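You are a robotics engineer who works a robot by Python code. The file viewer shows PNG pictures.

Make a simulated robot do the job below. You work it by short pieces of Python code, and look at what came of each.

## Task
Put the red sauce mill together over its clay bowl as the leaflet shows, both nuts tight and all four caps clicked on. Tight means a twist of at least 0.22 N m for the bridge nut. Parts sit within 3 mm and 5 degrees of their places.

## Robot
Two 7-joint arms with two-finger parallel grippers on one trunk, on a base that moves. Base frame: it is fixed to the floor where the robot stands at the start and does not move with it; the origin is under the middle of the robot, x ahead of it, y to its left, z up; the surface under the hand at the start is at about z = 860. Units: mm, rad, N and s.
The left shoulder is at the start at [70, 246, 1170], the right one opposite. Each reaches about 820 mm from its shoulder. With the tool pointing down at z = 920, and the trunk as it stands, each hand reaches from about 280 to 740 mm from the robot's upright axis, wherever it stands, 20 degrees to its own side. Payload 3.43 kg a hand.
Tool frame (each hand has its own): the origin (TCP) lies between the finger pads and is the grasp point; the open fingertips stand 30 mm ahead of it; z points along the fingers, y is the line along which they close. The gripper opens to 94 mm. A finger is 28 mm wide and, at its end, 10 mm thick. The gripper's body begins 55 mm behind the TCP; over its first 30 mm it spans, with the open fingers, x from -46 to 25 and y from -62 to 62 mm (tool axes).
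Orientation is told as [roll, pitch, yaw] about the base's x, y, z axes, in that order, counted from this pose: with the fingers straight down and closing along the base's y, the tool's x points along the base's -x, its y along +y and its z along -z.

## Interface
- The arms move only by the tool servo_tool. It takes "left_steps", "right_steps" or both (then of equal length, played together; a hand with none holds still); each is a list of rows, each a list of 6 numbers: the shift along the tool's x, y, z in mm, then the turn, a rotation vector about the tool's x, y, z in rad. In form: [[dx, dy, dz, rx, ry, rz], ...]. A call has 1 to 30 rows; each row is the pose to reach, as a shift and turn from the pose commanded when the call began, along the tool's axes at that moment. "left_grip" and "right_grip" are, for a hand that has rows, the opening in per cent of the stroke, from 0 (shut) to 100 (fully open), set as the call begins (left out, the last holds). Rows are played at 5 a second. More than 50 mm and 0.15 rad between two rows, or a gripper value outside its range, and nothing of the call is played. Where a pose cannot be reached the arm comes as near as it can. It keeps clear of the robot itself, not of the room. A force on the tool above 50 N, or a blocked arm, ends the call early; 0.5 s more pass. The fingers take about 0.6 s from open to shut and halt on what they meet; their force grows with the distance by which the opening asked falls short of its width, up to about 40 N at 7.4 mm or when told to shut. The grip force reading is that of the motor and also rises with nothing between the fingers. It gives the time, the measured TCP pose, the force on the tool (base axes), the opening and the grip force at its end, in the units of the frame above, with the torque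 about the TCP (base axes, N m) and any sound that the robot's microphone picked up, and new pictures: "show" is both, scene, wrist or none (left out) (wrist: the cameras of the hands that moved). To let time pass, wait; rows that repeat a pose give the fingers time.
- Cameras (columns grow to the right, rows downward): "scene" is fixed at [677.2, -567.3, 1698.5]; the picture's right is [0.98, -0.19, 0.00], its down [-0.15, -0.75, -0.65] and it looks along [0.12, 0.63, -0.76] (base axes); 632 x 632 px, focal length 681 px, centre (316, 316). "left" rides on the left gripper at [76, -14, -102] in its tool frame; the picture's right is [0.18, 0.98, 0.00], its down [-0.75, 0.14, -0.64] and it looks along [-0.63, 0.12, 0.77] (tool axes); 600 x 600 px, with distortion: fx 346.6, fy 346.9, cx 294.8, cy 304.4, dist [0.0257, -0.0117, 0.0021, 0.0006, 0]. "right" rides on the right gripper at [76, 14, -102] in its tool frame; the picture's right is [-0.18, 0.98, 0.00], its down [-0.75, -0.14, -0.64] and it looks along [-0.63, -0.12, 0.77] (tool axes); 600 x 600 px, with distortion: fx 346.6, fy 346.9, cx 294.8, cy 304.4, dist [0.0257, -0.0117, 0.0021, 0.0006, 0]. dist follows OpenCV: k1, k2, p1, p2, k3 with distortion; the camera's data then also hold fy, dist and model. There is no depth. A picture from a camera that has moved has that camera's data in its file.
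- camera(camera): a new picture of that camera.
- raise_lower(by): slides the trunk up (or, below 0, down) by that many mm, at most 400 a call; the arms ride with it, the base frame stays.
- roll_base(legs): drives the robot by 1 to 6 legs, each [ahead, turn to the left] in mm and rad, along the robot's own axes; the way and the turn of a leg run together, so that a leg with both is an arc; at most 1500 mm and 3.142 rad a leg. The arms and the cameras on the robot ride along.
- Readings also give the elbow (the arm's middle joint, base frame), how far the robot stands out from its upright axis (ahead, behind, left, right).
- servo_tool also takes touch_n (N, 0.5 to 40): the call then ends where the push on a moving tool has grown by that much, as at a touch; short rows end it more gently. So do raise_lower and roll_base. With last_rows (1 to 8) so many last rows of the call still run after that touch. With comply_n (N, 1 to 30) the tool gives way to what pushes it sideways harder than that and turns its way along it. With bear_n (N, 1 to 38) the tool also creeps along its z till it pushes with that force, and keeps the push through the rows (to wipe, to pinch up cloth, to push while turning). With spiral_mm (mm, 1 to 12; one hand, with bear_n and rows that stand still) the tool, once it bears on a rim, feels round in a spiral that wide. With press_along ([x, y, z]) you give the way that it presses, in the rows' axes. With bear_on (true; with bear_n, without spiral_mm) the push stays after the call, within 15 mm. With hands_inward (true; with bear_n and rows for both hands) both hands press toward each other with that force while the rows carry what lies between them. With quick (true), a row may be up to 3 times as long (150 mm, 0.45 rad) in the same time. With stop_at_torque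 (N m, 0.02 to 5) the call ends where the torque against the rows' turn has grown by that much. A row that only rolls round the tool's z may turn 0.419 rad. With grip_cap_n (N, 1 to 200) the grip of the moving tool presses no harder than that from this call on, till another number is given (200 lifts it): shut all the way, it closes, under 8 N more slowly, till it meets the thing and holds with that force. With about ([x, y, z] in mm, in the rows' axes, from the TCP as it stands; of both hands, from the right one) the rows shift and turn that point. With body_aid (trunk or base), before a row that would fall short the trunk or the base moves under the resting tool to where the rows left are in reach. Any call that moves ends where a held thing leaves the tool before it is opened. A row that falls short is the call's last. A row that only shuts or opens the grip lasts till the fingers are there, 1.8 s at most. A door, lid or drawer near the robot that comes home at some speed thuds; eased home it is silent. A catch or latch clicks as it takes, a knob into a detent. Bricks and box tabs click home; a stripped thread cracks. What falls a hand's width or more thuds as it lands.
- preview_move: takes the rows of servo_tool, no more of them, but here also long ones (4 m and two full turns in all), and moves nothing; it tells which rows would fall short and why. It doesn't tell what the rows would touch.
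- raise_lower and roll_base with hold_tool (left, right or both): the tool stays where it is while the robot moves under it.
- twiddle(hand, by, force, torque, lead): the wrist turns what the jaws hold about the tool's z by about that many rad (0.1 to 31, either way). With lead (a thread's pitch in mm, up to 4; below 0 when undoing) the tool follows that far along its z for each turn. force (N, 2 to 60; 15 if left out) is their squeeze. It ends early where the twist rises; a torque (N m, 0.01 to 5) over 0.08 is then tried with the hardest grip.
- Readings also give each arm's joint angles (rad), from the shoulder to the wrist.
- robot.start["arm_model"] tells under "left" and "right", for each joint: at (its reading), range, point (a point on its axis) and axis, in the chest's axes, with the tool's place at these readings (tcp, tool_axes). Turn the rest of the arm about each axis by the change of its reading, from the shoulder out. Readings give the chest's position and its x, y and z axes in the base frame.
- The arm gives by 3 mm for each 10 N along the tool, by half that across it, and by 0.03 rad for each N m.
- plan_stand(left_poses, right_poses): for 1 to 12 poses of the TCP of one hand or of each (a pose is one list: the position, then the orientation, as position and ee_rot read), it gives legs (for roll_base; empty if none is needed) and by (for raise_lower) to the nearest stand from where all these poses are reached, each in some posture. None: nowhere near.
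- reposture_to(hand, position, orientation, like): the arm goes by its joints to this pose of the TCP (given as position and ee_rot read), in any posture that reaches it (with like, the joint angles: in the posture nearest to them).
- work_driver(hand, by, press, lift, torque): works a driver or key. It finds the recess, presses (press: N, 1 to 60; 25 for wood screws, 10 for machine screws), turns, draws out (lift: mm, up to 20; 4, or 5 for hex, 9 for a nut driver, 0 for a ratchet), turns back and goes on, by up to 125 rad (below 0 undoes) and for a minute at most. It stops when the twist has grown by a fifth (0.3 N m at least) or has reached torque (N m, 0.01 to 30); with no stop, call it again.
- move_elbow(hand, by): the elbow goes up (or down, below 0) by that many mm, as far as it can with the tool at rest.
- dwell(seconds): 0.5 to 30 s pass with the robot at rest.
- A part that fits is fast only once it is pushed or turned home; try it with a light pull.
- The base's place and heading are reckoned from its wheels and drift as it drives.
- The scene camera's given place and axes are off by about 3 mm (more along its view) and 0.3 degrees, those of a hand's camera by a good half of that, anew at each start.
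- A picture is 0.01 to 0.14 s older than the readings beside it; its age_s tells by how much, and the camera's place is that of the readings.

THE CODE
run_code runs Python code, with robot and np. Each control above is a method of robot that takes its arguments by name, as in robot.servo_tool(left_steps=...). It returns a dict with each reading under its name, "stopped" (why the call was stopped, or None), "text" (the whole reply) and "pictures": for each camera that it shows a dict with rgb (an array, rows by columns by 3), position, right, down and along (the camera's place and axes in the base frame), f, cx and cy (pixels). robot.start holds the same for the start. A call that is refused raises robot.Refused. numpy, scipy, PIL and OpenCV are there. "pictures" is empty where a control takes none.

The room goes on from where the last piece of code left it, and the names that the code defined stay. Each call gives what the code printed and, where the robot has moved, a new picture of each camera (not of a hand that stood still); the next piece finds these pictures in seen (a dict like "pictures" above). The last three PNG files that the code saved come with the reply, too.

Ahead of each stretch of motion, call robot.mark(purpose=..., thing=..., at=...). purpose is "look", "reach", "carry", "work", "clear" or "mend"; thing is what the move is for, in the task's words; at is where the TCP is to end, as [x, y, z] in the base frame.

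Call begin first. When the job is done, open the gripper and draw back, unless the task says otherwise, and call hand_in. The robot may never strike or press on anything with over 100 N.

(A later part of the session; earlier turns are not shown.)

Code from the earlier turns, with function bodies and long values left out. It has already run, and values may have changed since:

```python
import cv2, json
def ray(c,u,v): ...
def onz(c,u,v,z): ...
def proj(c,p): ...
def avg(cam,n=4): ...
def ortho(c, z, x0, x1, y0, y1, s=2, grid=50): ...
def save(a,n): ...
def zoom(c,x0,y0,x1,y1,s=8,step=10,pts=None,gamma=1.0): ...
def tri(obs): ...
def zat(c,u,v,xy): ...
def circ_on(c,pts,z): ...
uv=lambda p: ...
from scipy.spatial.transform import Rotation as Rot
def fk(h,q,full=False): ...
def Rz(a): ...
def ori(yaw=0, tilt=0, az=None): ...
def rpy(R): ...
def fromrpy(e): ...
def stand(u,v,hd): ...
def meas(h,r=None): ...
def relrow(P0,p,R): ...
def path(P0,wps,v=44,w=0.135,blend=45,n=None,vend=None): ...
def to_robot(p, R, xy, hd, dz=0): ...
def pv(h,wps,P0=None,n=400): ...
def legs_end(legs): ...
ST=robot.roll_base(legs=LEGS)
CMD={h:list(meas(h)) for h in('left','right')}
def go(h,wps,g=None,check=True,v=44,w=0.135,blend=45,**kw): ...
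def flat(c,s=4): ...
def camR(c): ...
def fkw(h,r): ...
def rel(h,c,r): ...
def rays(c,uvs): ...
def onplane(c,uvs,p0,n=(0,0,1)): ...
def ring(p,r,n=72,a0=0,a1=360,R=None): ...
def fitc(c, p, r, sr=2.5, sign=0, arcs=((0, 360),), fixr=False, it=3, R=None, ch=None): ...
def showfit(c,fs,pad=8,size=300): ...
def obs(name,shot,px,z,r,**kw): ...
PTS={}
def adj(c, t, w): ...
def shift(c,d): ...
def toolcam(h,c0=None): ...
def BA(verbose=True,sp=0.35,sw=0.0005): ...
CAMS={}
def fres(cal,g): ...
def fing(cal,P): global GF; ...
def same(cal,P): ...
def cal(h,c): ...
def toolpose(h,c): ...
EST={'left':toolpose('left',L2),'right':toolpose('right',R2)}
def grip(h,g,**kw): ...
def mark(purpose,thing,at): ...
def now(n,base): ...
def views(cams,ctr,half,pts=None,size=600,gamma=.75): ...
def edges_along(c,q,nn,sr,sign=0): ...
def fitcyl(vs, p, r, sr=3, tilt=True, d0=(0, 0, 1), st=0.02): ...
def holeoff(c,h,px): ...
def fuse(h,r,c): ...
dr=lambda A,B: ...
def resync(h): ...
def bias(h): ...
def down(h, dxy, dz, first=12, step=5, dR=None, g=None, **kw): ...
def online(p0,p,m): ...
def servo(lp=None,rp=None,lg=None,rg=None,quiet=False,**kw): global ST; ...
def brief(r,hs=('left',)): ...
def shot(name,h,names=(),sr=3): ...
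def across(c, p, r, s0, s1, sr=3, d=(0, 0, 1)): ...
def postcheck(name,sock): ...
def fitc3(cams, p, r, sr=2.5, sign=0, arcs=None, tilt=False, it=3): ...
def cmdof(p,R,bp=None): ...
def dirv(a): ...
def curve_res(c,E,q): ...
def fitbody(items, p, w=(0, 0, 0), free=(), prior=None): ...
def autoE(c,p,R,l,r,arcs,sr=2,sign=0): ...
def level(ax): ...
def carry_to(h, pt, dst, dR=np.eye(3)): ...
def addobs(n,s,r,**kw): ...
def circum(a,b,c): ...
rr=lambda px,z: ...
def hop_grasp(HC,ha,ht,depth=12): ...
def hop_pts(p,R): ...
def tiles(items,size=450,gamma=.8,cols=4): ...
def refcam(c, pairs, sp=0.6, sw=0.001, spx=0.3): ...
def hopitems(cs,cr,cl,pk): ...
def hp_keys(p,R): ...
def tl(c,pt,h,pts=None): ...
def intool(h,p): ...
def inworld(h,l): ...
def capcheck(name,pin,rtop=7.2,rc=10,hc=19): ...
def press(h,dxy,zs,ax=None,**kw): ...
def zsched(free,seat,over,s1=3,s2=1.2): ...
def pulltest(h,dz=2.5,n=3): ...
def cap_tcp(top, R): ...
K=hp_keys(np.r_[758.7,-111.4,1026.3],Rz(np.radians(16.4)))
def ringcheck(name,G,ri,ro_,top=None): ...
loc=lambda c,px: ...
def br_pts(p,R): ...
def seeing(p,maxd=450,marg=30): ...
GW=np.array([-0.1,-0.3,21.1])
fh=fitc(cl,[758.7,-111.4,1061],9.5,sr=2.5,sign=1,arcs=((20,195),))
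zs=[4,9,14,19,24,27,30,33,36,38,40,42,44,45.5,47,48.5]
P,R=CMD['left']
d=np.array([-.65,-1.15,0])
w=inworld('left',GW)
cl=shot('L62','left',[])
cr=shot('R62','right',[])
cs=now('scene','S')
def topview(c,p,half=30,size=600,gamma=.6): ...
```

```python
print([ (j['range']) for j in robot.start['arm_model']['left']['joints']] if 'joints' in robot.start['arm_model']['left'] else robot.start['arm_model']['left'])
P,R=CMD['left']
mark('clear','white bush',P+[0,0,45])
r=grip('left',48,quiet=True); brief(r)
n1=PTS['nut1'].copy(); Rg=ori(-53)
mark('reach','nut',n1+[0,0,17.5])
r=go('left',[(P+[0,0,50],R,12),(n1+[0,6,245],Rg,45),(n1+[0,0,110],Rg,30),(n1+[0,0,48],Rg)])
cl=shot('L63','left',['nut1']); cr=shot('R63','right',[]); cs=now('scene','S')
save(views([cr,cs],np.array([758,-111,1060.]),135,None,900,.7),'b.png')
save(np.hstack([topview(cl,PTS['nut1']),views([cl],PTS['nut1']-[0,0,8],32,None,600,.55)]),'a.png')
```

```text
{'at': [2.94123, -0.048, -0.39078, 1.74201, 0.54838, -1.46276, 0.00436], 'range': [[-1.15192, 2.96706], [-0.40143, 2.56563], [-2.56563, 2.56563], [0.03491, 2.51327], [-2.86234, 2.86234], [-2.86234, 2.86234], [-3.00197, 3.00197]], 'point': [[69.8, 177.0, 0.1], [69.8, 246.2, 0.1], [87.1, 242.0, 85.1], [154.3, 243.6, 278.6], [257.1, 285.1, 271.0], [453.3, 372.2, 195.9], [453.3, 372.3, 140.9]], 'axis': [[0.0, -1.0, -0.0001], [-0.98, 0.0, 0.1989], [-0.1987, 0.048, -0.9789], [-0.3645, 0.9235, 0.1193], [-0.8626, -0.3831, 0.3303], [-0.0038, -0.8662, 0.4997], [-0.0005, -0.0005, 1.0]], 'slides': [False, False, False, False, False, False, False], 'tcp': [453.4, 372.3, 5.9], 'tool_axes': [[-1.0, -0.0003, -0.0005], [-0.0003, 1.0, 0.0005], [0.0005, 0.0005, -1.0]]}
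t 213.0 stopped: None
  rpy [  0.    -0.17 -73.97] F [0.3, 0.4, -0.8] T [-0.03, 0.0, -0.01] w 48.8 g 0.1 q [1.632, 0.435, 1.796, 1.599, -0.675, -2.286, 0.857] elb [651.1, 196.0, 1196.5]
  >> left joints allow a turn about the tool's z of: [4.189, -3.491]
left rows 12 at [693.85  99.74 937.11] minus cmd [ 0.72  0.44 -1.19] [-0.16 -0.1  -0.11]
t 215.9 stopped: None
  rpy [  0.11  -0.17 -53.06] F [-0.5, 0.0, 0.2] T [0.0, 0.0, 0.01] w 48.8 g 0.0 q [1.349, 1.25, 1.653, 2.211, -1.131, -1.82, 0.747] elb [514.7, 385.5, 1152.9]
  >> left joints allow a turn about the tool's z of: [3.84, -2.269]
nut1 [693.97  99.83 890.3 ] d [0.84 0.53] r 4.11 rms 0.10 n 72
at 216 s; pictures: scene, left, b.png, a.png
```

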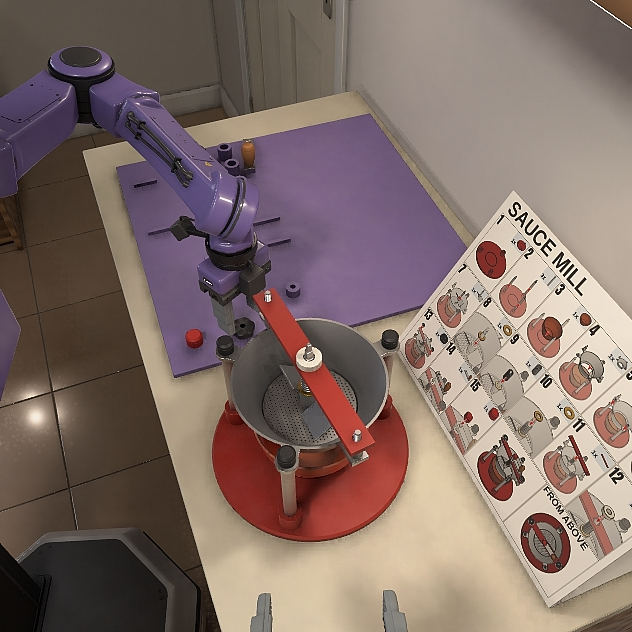

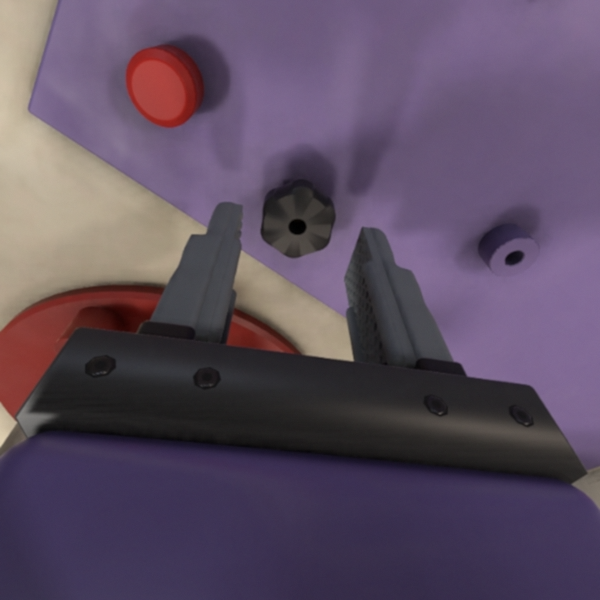

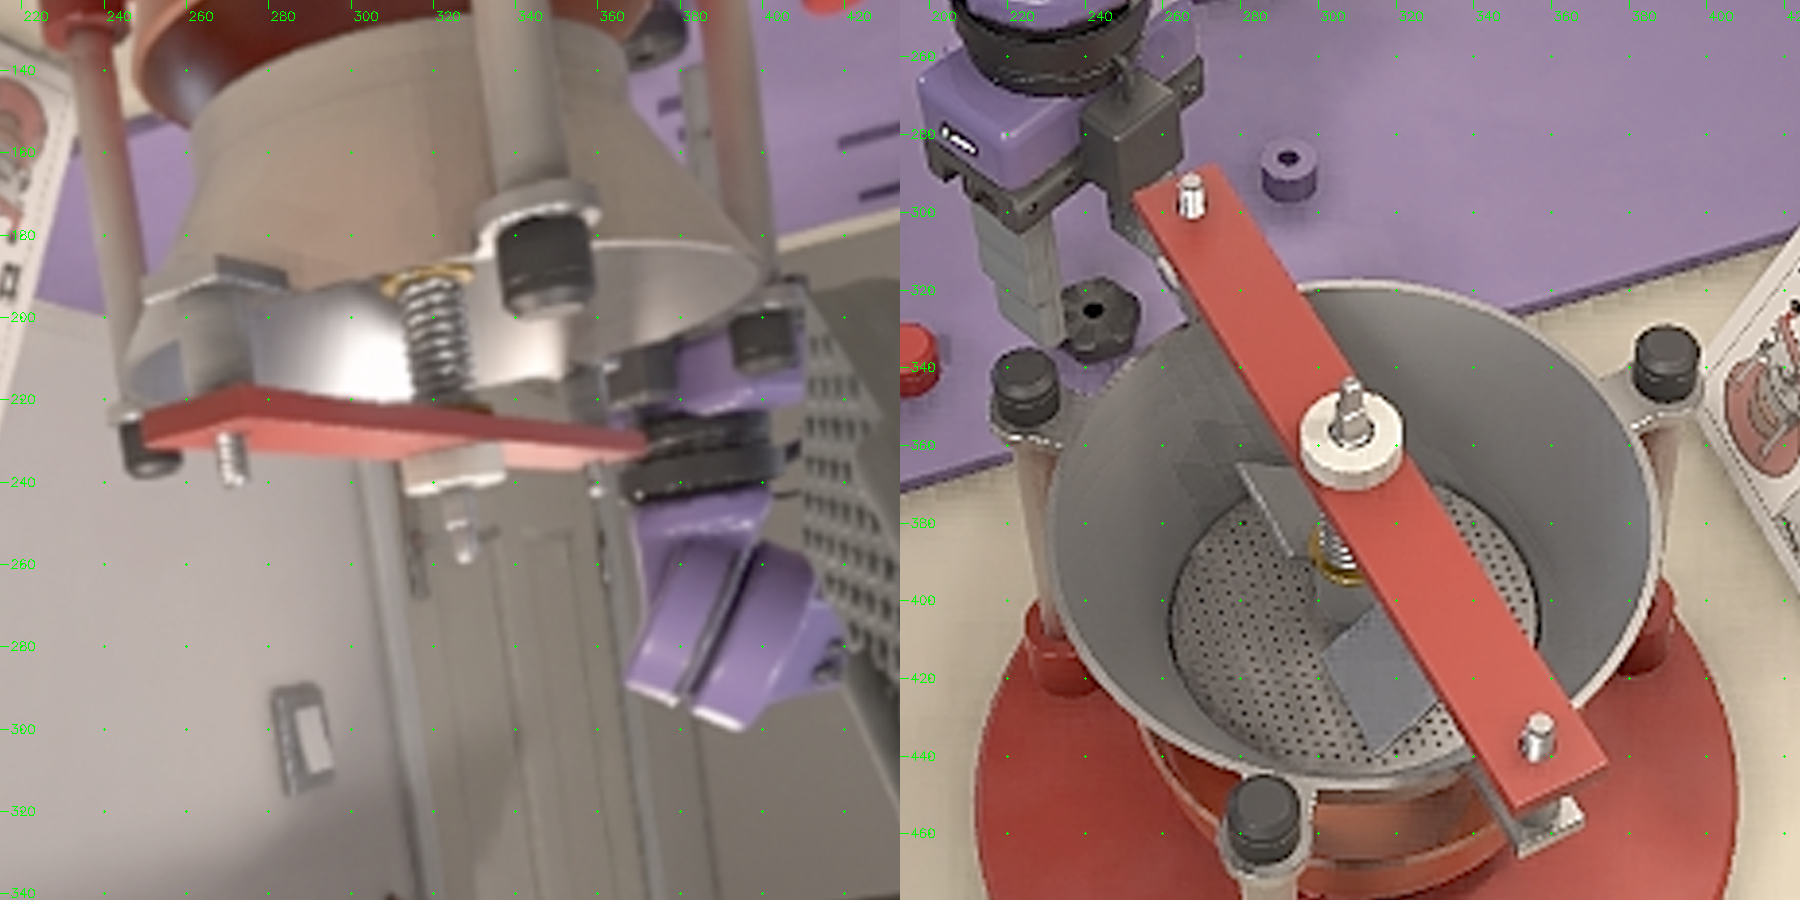

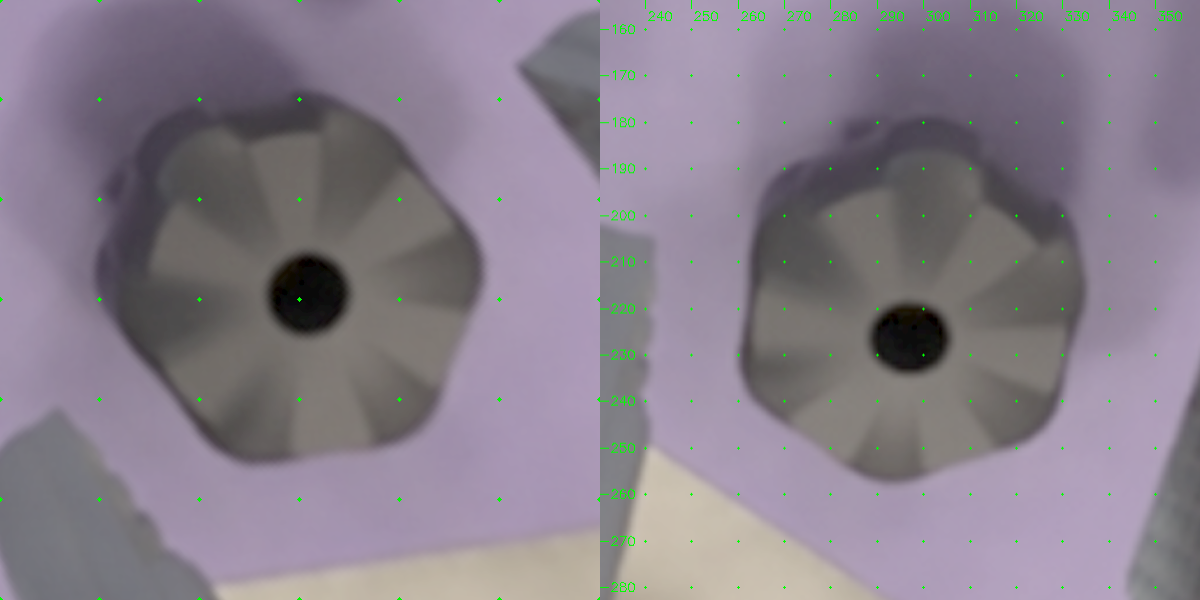

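```python
n1=np.array([693.97,99.83,890.3])
r=down('left',[.1,.1],EST['left'][0][2]-907.7,first=18,step=8,dR=Rz(np.radians(.8)))
r=grip('left',0)
cl=shot('L64','left',[])
f=fitc(cl,n1,4.1,sr=3,sign=1); print(f['p'],f['r'],f['rms'],intool('left',f['p'])); GN=intool('left',f['p'])
save(views([cl],n1,30,np.vstack([ring(f['p'],4.1,24),ring(f['p'],18.7,36)]),800,.6),'a.png')
for nm in('L63','L64'): print(nm,proj(CAMS[nm],[612,100,890]))
```

```text
left rows 4 at [692.71  99.78 907.6 ] minus cmd [-0.52  0.38 -1.29] [-0.21  0.02  0.09]
t 217.1 stopped: None
  rpy [ -0.17  -0.06 -52.08] F [-0.5, -0.5, -0.7] T [-0.03, 0.0, -0.03] w 48.8 g 0.1 q [1.304, 1.237, 1.611, 2.194, -1.23, -1.74, 0.73] elb [516.2, 382.5, 1144.1]
  >> left joints allow a turn about the tool's z of: [3.665, -2.269]
left rows 1 at [693.03  99.68 907.73] minus cmd [-0.2   0.28 -1.16] [-0.21  0.04  0.09]
t 218.2 stopped: None
  rpy [ -0.17  -0.06 -52.08] F [-0.3, -0.3, -0.2] T [-0.01, 0.01, -0.01] w 35.6 g 39.8 q [1.306, 1.237, 1.609, 2.192, -1.229, -1.742, 0.73] elb [516.2, 382.5, 1144.1]
  >> left joints allow a turn about the tool's z of: [3.665, -2.269]
[693.27  99.19 890.3 ] 4.135824337590953 0.09742898642013781 [-0.49 -0.07 17.43]
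L63 [146.    73.64]
L64 [119.58  86.28]
at 218 s; pictures: scene, left, a.png
```

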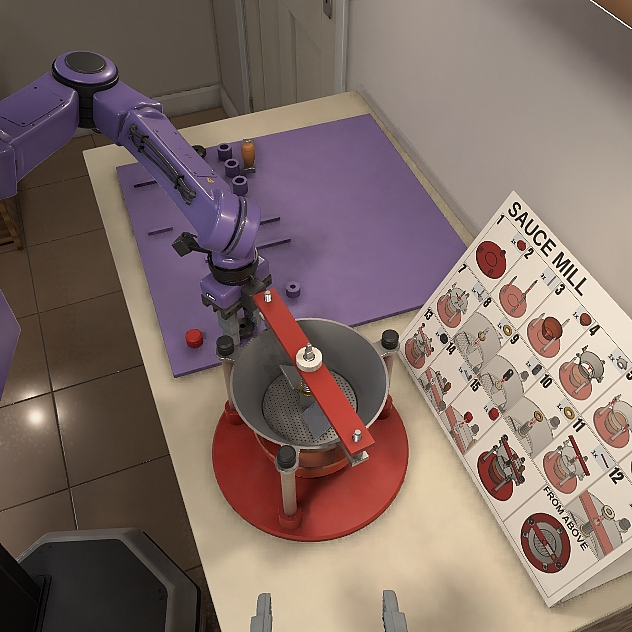

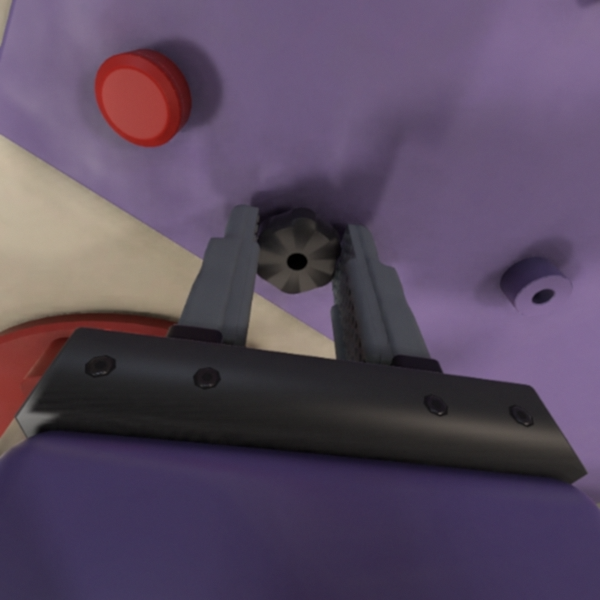

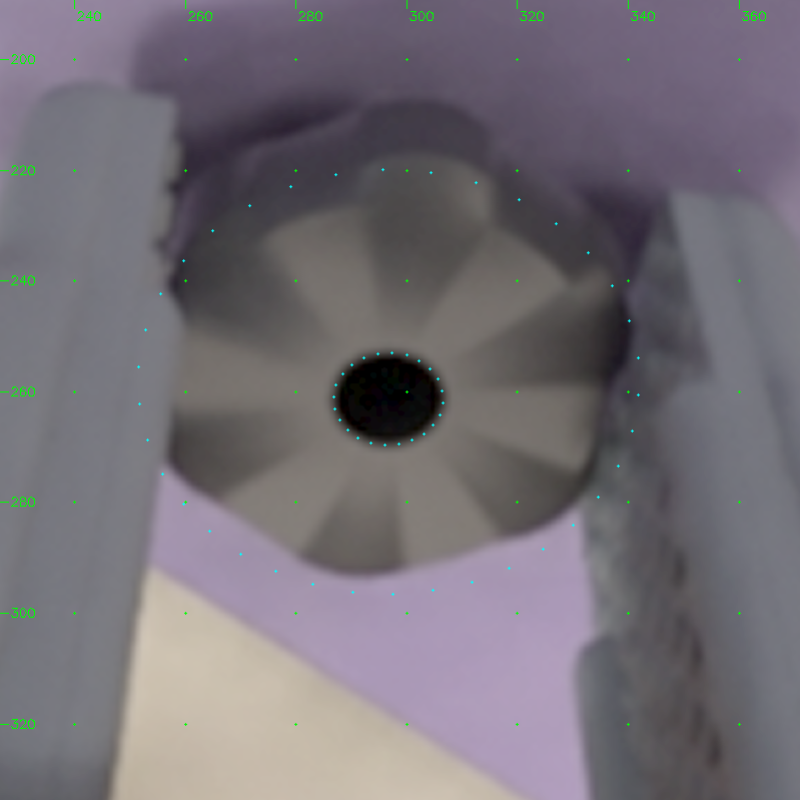

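```python
P,R=CMD['left']; Rg=ori(40)
sL=K['sL'].copy(); tg=sL+[0,0,22+37.2]-Rg@GN*[1,1,0]-np.array([-.8,-.3,-.6])
wps=[(P+[0,0,95],R,30),(np.array([698,85,1128.]),ori(-10),40),(tg,Rg)]
p=path(CMD['left'],wps,44,.135,45); print(len(p),pv('left',p))
mark('carry','nut',sL+[0,0,37])
r=go('left',wps)
cl=shot('L65','left',[]); cr=shot('R65','right',[]); cs=now('scene','S')
w=inworld('left',GN); print('nut top',w)
f=fitc(cl,w,4.1,sr=3,sign=1); print(intool('left',f['p']),f['r'])
pts=np.vstack([ring(w,4.1,16),ring(w-[0,0,20],9,24),ring(sL,3.5,12),ring(sL-[0,0,9],4.75,16)])
save(np.vstack([views([cl,cr,cs],sL+[0,0,12],36,p_,620,.7) for p_ in(pts,None)]),'a.png')
```

```text
16 every row is in reach
left rows 16 at [ 726.32   -4.77 1129.5 ] minus cmd [-1.08 -1.04 -0.4 ] [-0.   -0.32 -0.3 ]
t 221.9 stopped: None
  rpy [-0.23 -0.23 39.71] F [0.0, -0.7, -0.3] T [0.01, 0.02, -0.03] w 35.6 g 39.2 q [2.039, 0.806, 1.456, 1.888, -0.492, -2.077, 2.62] elb [583.7, 299.3, 1272.6]
  >> left joints allow a turn about the tool's z of: [6.283, -1.571]
nut top [ 726.83   -4.51 1112.07]
[-0.56 -0.06 17.43] 4.266016431741583
at 222 s; pictures: scene, left, a.png
```

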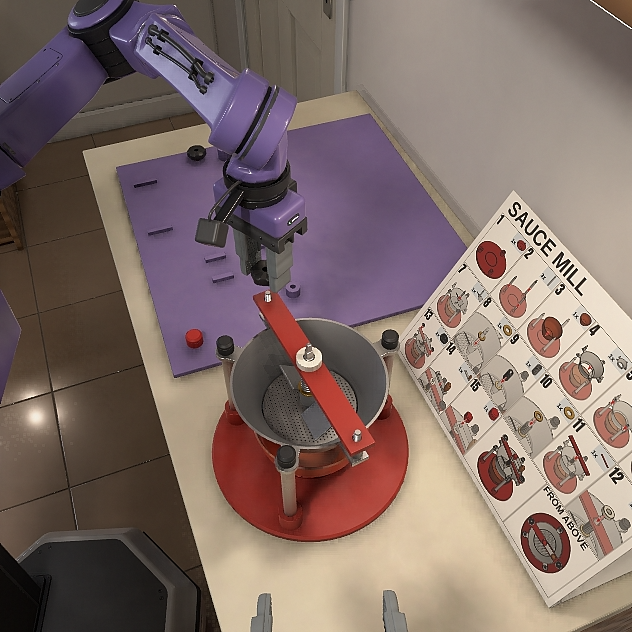

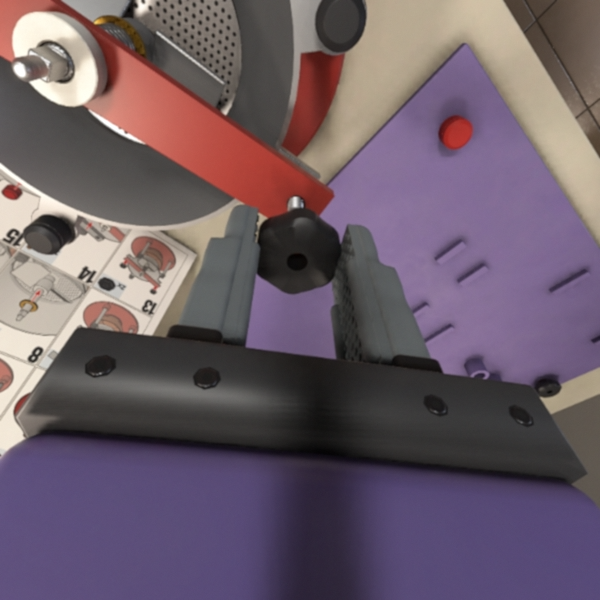

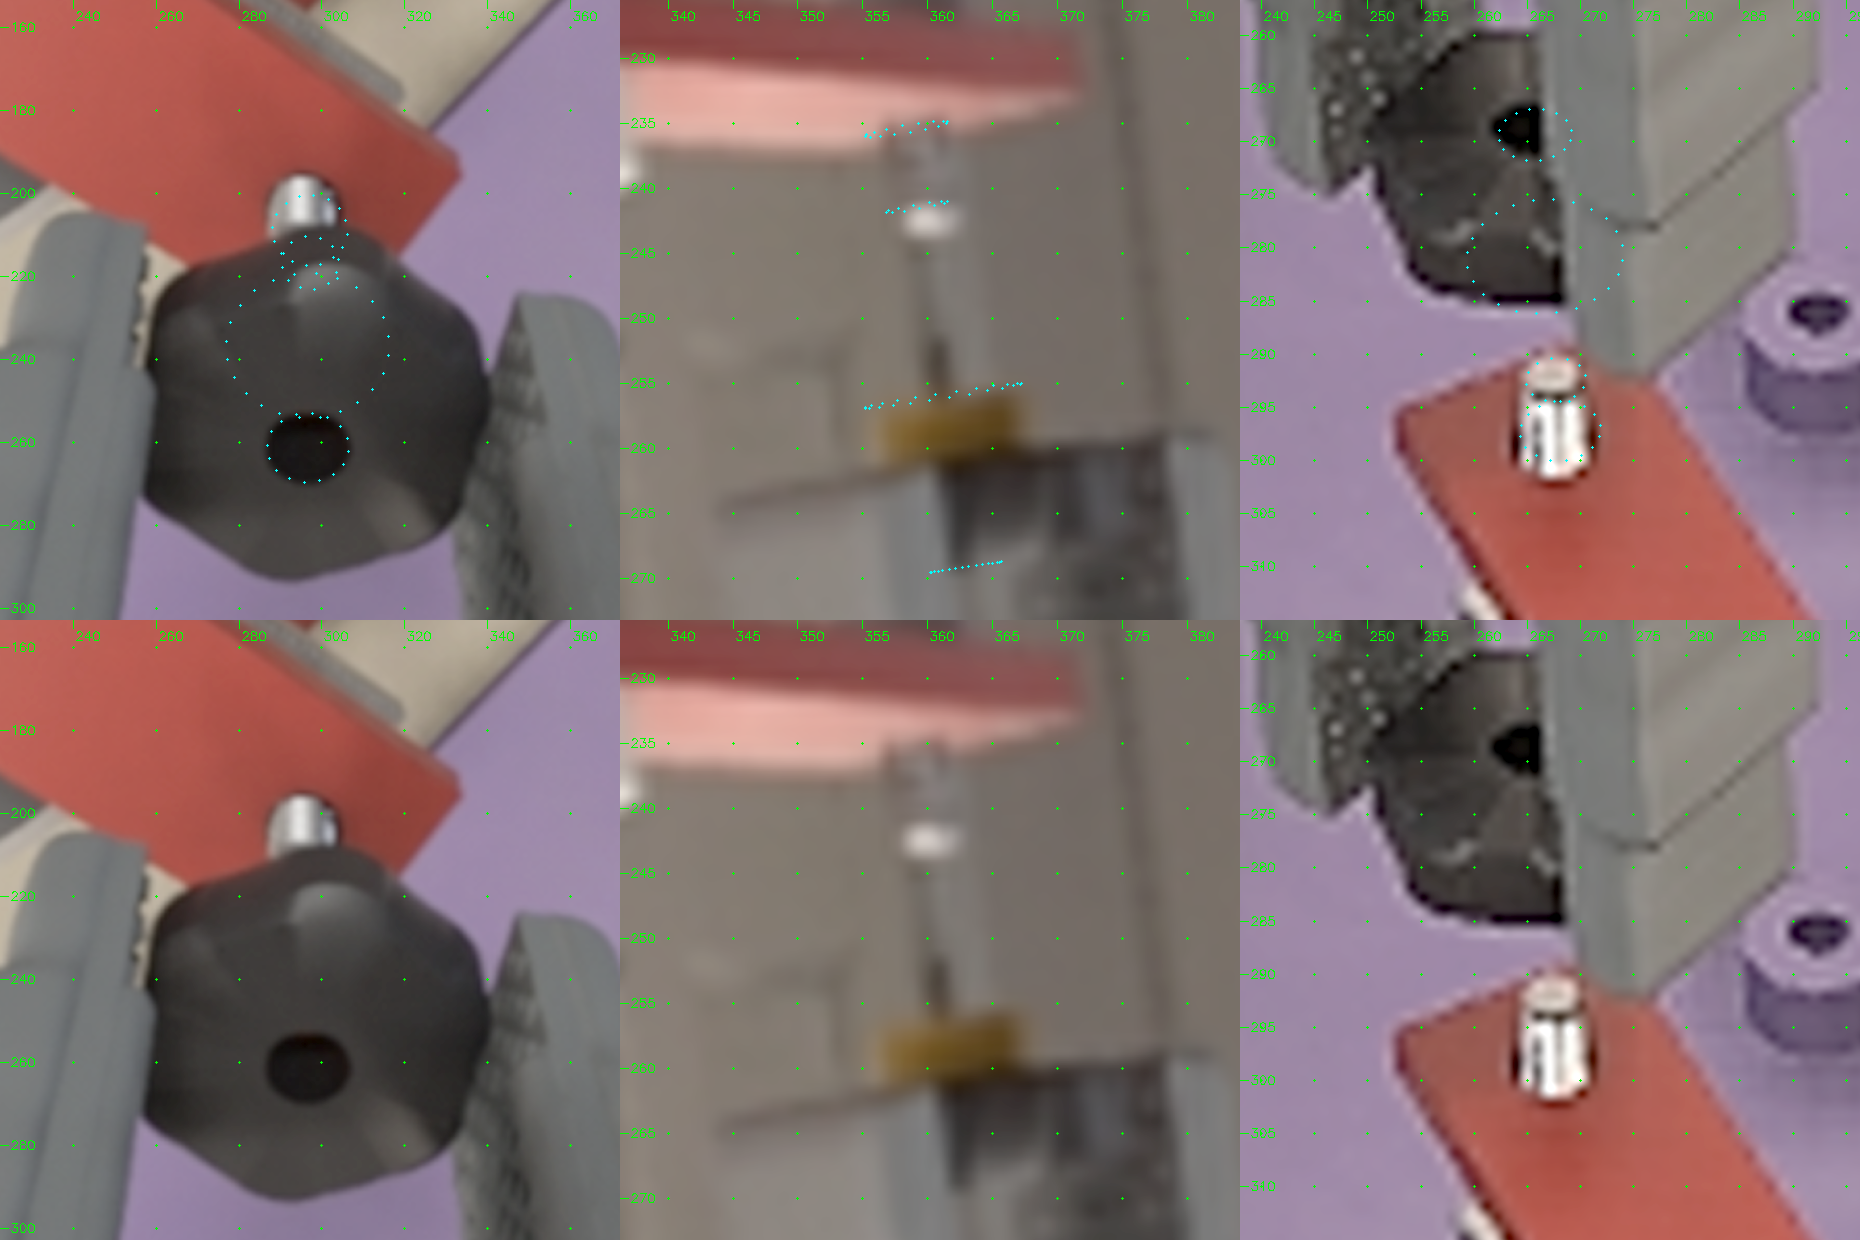

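```python
print('left across',across(cl,sL,3.9,-10,-5.5,sr=3))
for z in(1058,1059,1060):
    for rr in (4.0,):
        f=fitc(cl,[727,-4.2,z],rr,sr=4,sign=-1,arcs=((150,295),),fixr=True); print(z,rr,f['p'],f['rms'],f['n'])
f=fitc(cs,sL+[0,0,.6],3.3,sr=2,sign=-1); print(f['p'],f['r'],f['rms'])
print(tri([(cs,267.4,291.8),(cr,360.2,242.6)]))
print(tri([(cs,265.0,269),(cl,*proj(cl,w))]))
# bridge's left end corners
print(onz(cl,333.5,196,1058),onz(cs,252.5,295.5,1058))
save(views([cl],sL+[0,0,-8],16,np.vstack([ring([727,-4.2,1058],4,24),ring([727,-4.2,1058],4.75,24)]),800,.8),'a.png')
```

```text
left across (array([-0.78,  0.63,  0.  ]), nan, nan)
1058 4.0 [ 726.71   -5.68 1058.  ] 0.0988584327905865 29
1059 4.0 [ 726.45   -6.   1059.  ] 0.10479067775929128 29
1060 4.0 [ 726.17   -6.31 1060.  ] 0.11861805622864029 29
[ 726.59   -3.35 1070.7 ] 2.8453516664507723 0.10977144602458083
(array([ 726.12,   -4.49, 1072.14]), [array([-0.4,  0. ]), array([-0.3,  0.1])])
(array([ 725.94,   -5.59, 1114.09]), [array([ 0., -0.]), array([ 0. , -0.2])])
[ 708.67    3.84 1058.  ] [ 708.3     5.75 1058.  ]
at 222 s; pictures: a.png
```

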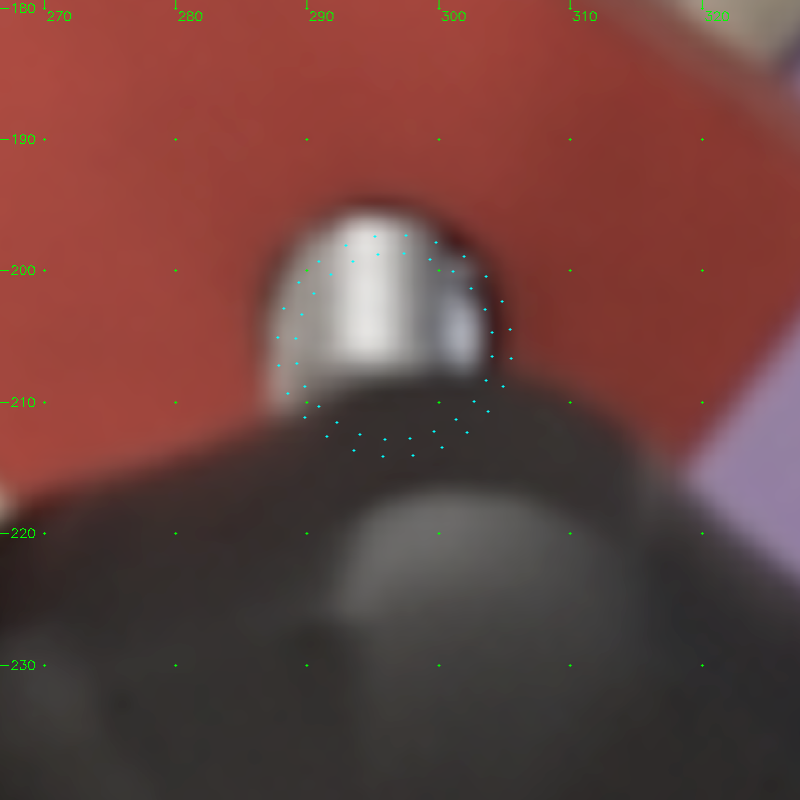

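```python
dR=level(-EST['left'][1][:,2]); print(np.degrees(Rot.from_matrix(dR).as_rotvec()))
P,R=CMD['left']; d=np.array([.2,-.2,0])
r=servo(lp=[(P+d-[0,0,z],dR@R) for z in[4,9,14,17,19,20.5,22,23.5,25,26.5,28]],touch_n=4)
cl=shot('L66','left',[]); cr=shot('R66','right',[]); cs=now('scene','S')
w=inworld('left',GN); print('nut top',w)
pts=np.vstack([ring(w,4.1,16),ring(w-[0,0,20],9,24),ring(sL,3.5,12),ring(sL-[0,0,12],4.75,16)])
save(np.vstack([views([cl,cr,cs],sL+[0,0,4],30,p_,620,.7) for p_ in(pts,None)]),'a.png')
```

```text
[0.   0.32 0.  ]
left rows 11 at [ 725.28   -4.82 1109.93] minus cmd [-2.33 -0.89  0.  ] [-0.   -0.66 -0.29]
t 224.2 stopped: stopped in row 9 (left hand): the force on the tool changed by as much as was asked; the commanded pose now lies on the row's line, as far along as the tool got
  rpy [-0.29 -0.23 39.71] F [1.0, -0.6, 0.3] T [-0.02, -0.04, 0.0] w 35.6 g 40.1 q [2.011, 0.82, 1.438, 1.918, -0.557, -2.023, 2.597] elb [589.9, 297.9, 1263.5]
  >> left joints allow a turn about the tool's z of: [6.283, -1.745]
nut top [ 725.8    -4.56 1092.5 ]
at 224 s; pictures: scene, left, a.png
```

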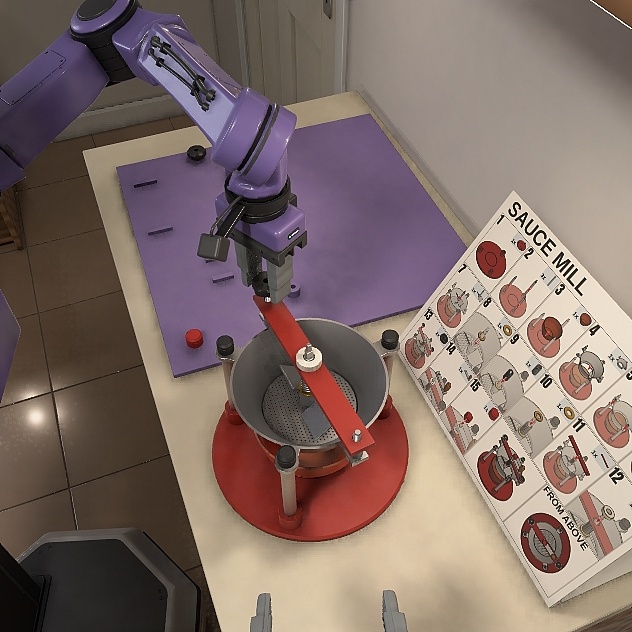

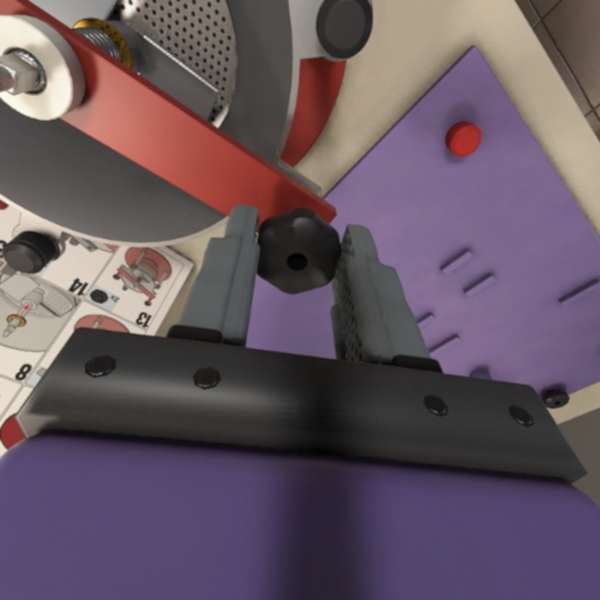

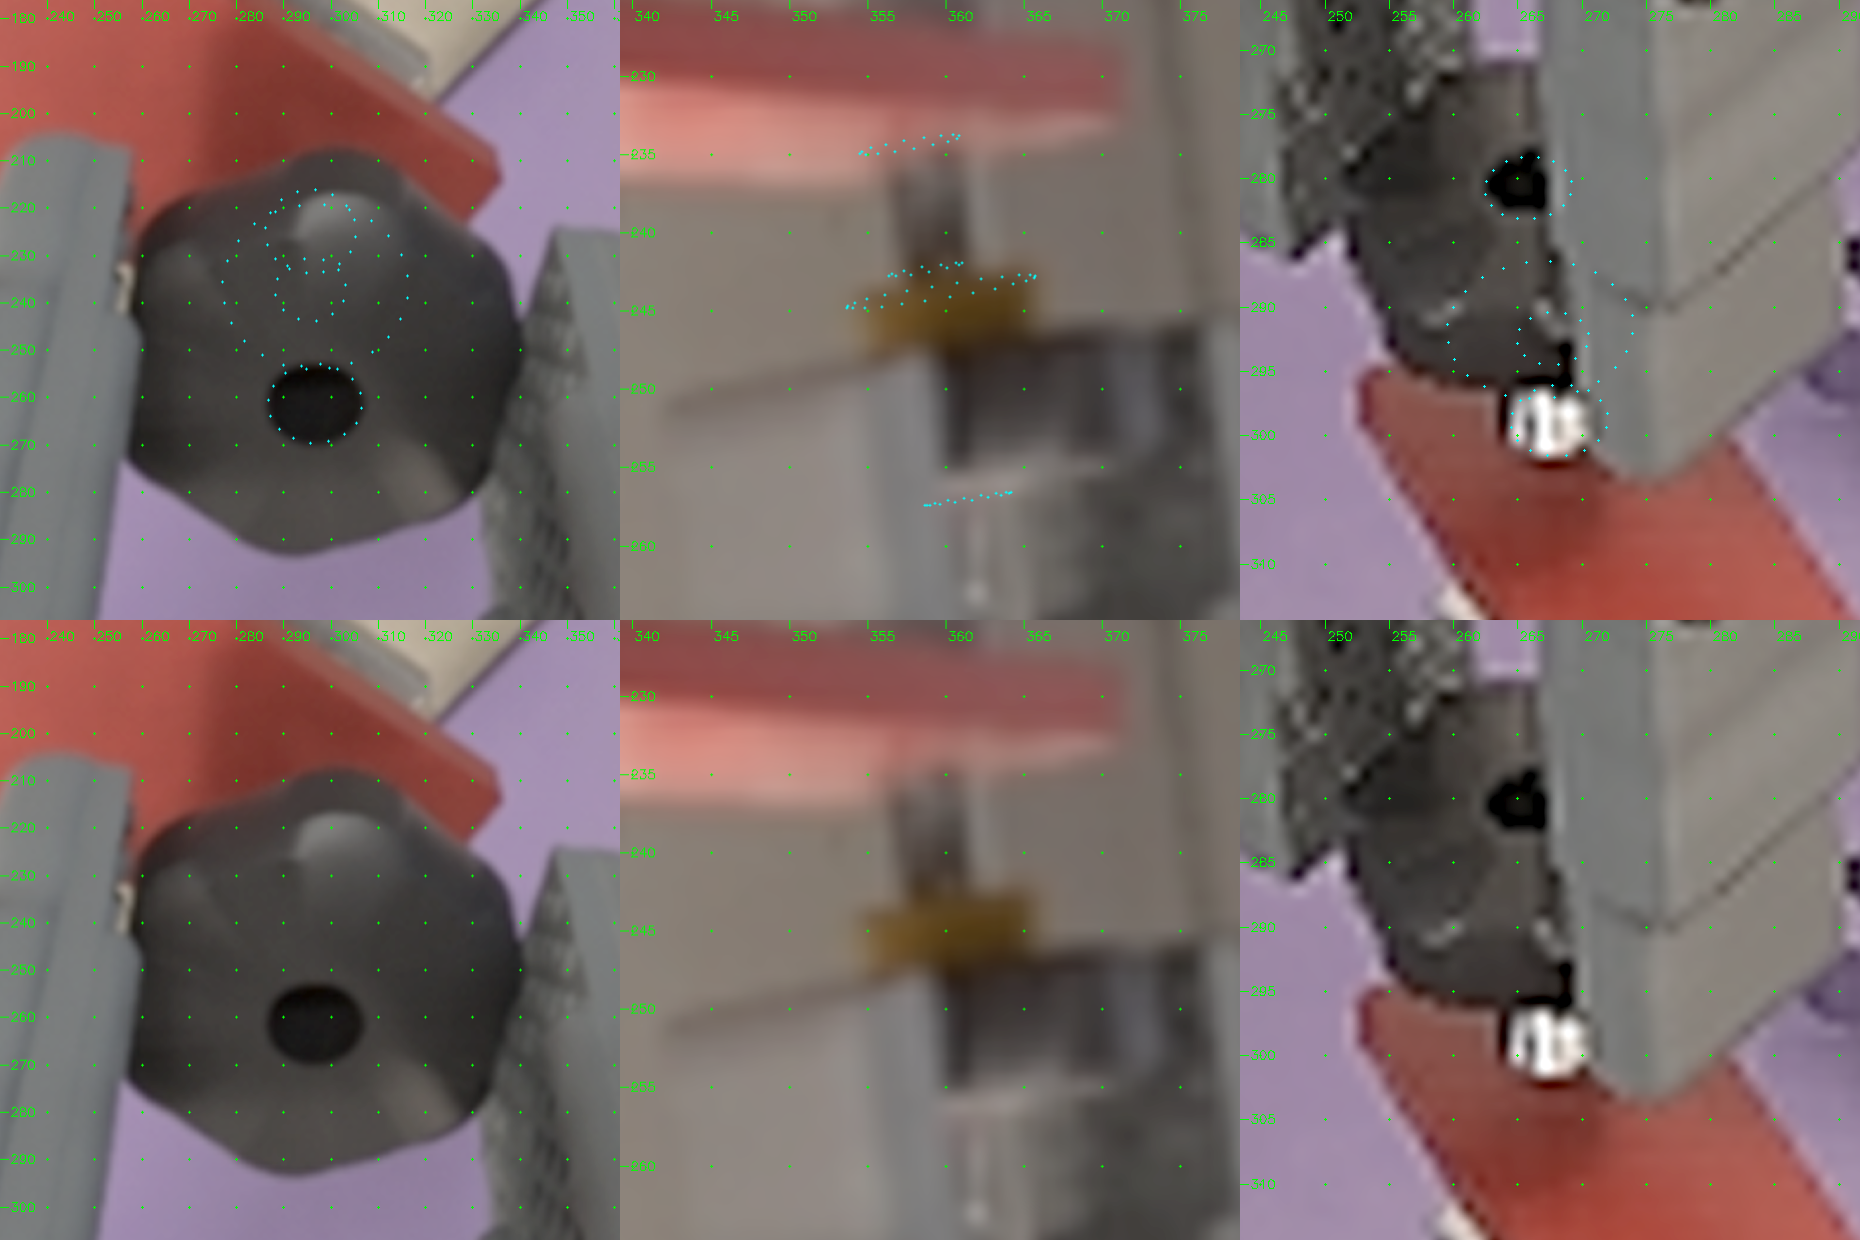

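```python
mark('work','nut',sL+[0,0,27])
P,R=CMD['left']; z0=EST['left'][0][2]
r=servo(lp=[(P+[1.4,0,0],R)]*5,bear_n=4)
print('sank',z0-EST['left'][0][2])
cl=shot('L67','left',[]); cr=shot('R67','right',[]); cs=now('scene','S')
w=inworld('left',GN); print('nut top',w)
pts=np.vstack([ring(w,4.1,16),ring(w-[0,0,20],9,24),ring(sL,3.5,12),ring(sL-[0,0,12],4.75,16)])
save(np.vstack([views([cl,cr,cs],sL+[0,0,4],30,p_,620,.7) for p_ in(pts,None)]),'a.png')
```

```text
left rows 5 at [ 727.73   -4.08 1102.41] minus cmd [-2.33 -0.89  0.  ] [-0.   -0.66 -0.29]
t 225.7 stopped: None
  rpy [ 0.23  0.11 39.71] F [-0.4, -0.2, -0.4] T [-0.05, -0.05, -0.02] w 35.6 g 40.0 q [1.997, 0.82, 1.431, 1.916, -0.571, -2.011, 2.585] elb [590.0, 298.9, 1263.1]
  >> left joints allow a turn about the tool's z of: [6.283, -1.745]
sank 7.521877603181338
nut top [ 728.09   -3.79 1084.97]
at 226 s; pictures: scene, left, a.png
```

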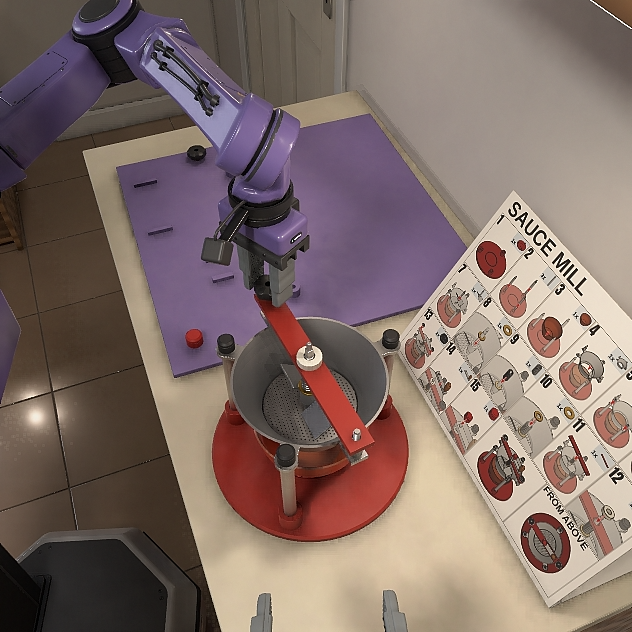

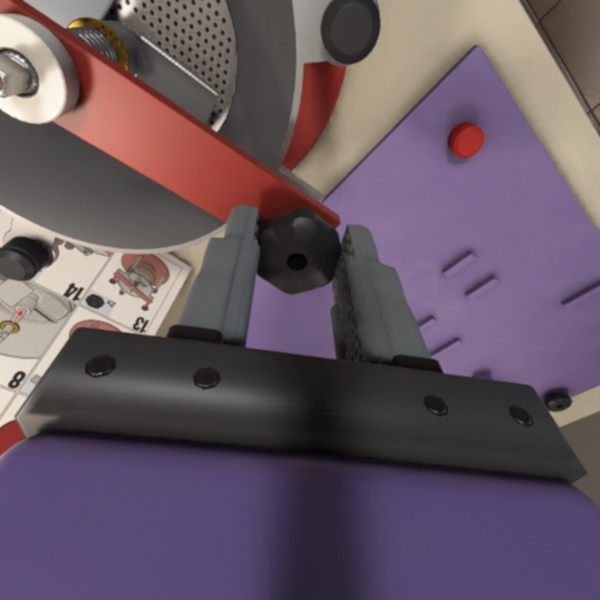

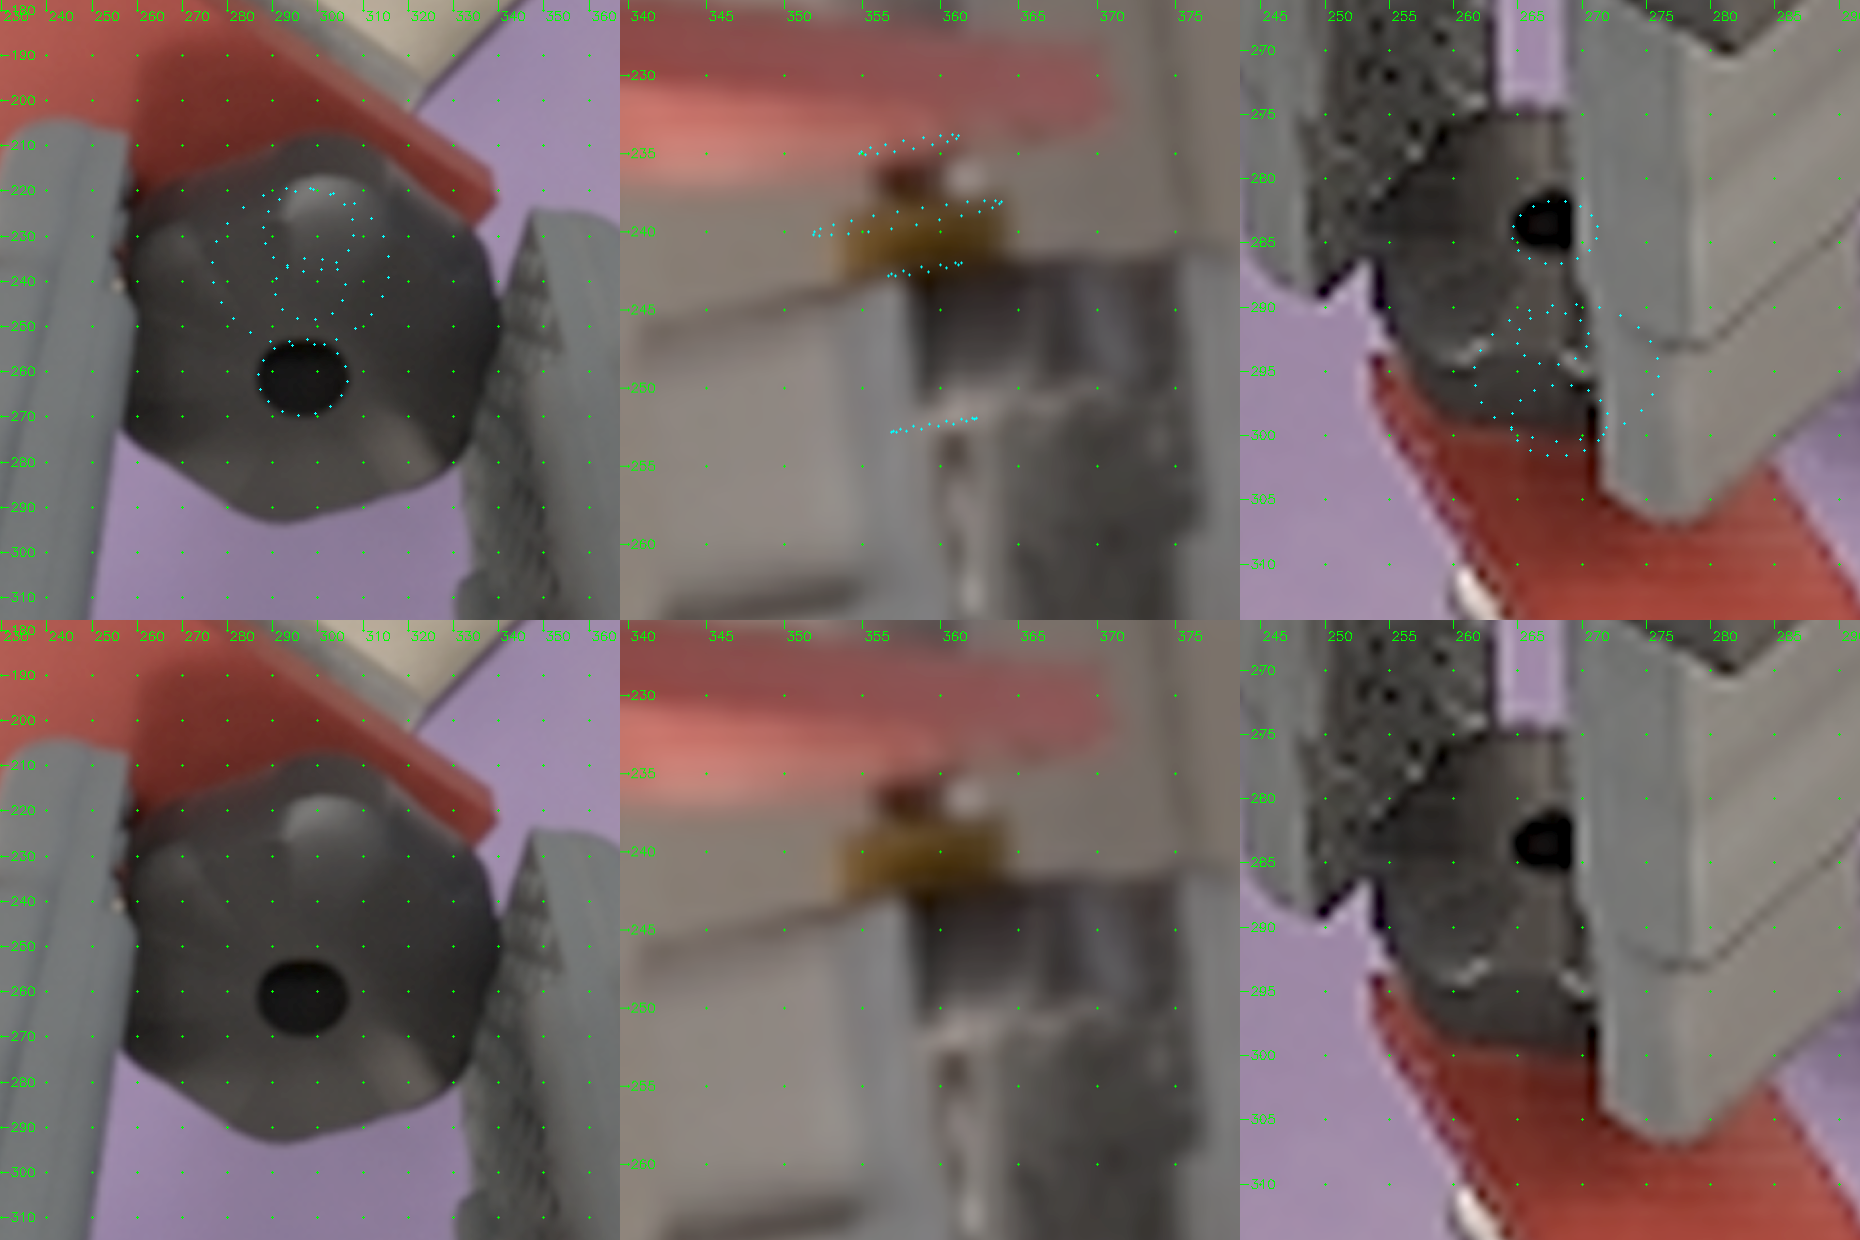

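```python
def after(h,r,quiet=False):
    global ST
    b0=bias(h); c=r['pictures'].get(h) or robot.camera(camera=h)['pictures'][h]; m=fuse(h,r,c); EST[h]=m; ST=r
    CMD[h]=[m[0]-b0[0],b0[1].T@m[1]]
    if not quiet: print(h,'at',m[0]); brief(r,(h,))
def roll(a,st=.4,**kw):
    n=int(np.ceil(abs(a)/st)); rows=[[0,0,0,0,0,a*(i+1)/n] for i in range(n)]
    r=robot.servo_tool(left_steps=rows,show='wrist',**kw); after('left',r); return r
z0=EST['left'][0][2]; cs0=cs
r=roll(5.236,bear_n=4,stop_at_torque=.15)
print('sank',z0-EST['left'][0][2])
cl=shot('L68','left',[]); cr=shot('R68','right',[]); cs=now('scene','S')
w=inworld('left',GN); print('nut top',w)
save(np.vstack([views([cl,cr,cs],sL+[0,0,4],30,None,620,.7)]),'a.png')
```

```text
left at [ 728.73   -5.48 1101.71]
t 229.0 stopped: None
  rpy [ 0.06  0.11 99.81] F [-0.1, -1.1, 3.2] T [-0.03, 0.06, 0.03] w 35.6 g 39.9 q [1.333, 0.702, 2.183, 1.916, -0.302, -2.855, -1.958] elb [620.4, 271.6, 1132.2]
  >> left joints allow a turn about the tool's z of: [1.047, -6.283]
sank 0.6956185768158321
nut top [ 728.7    -5.01 1084.28]
at 229 s; pictures: scene, left, a.png
```

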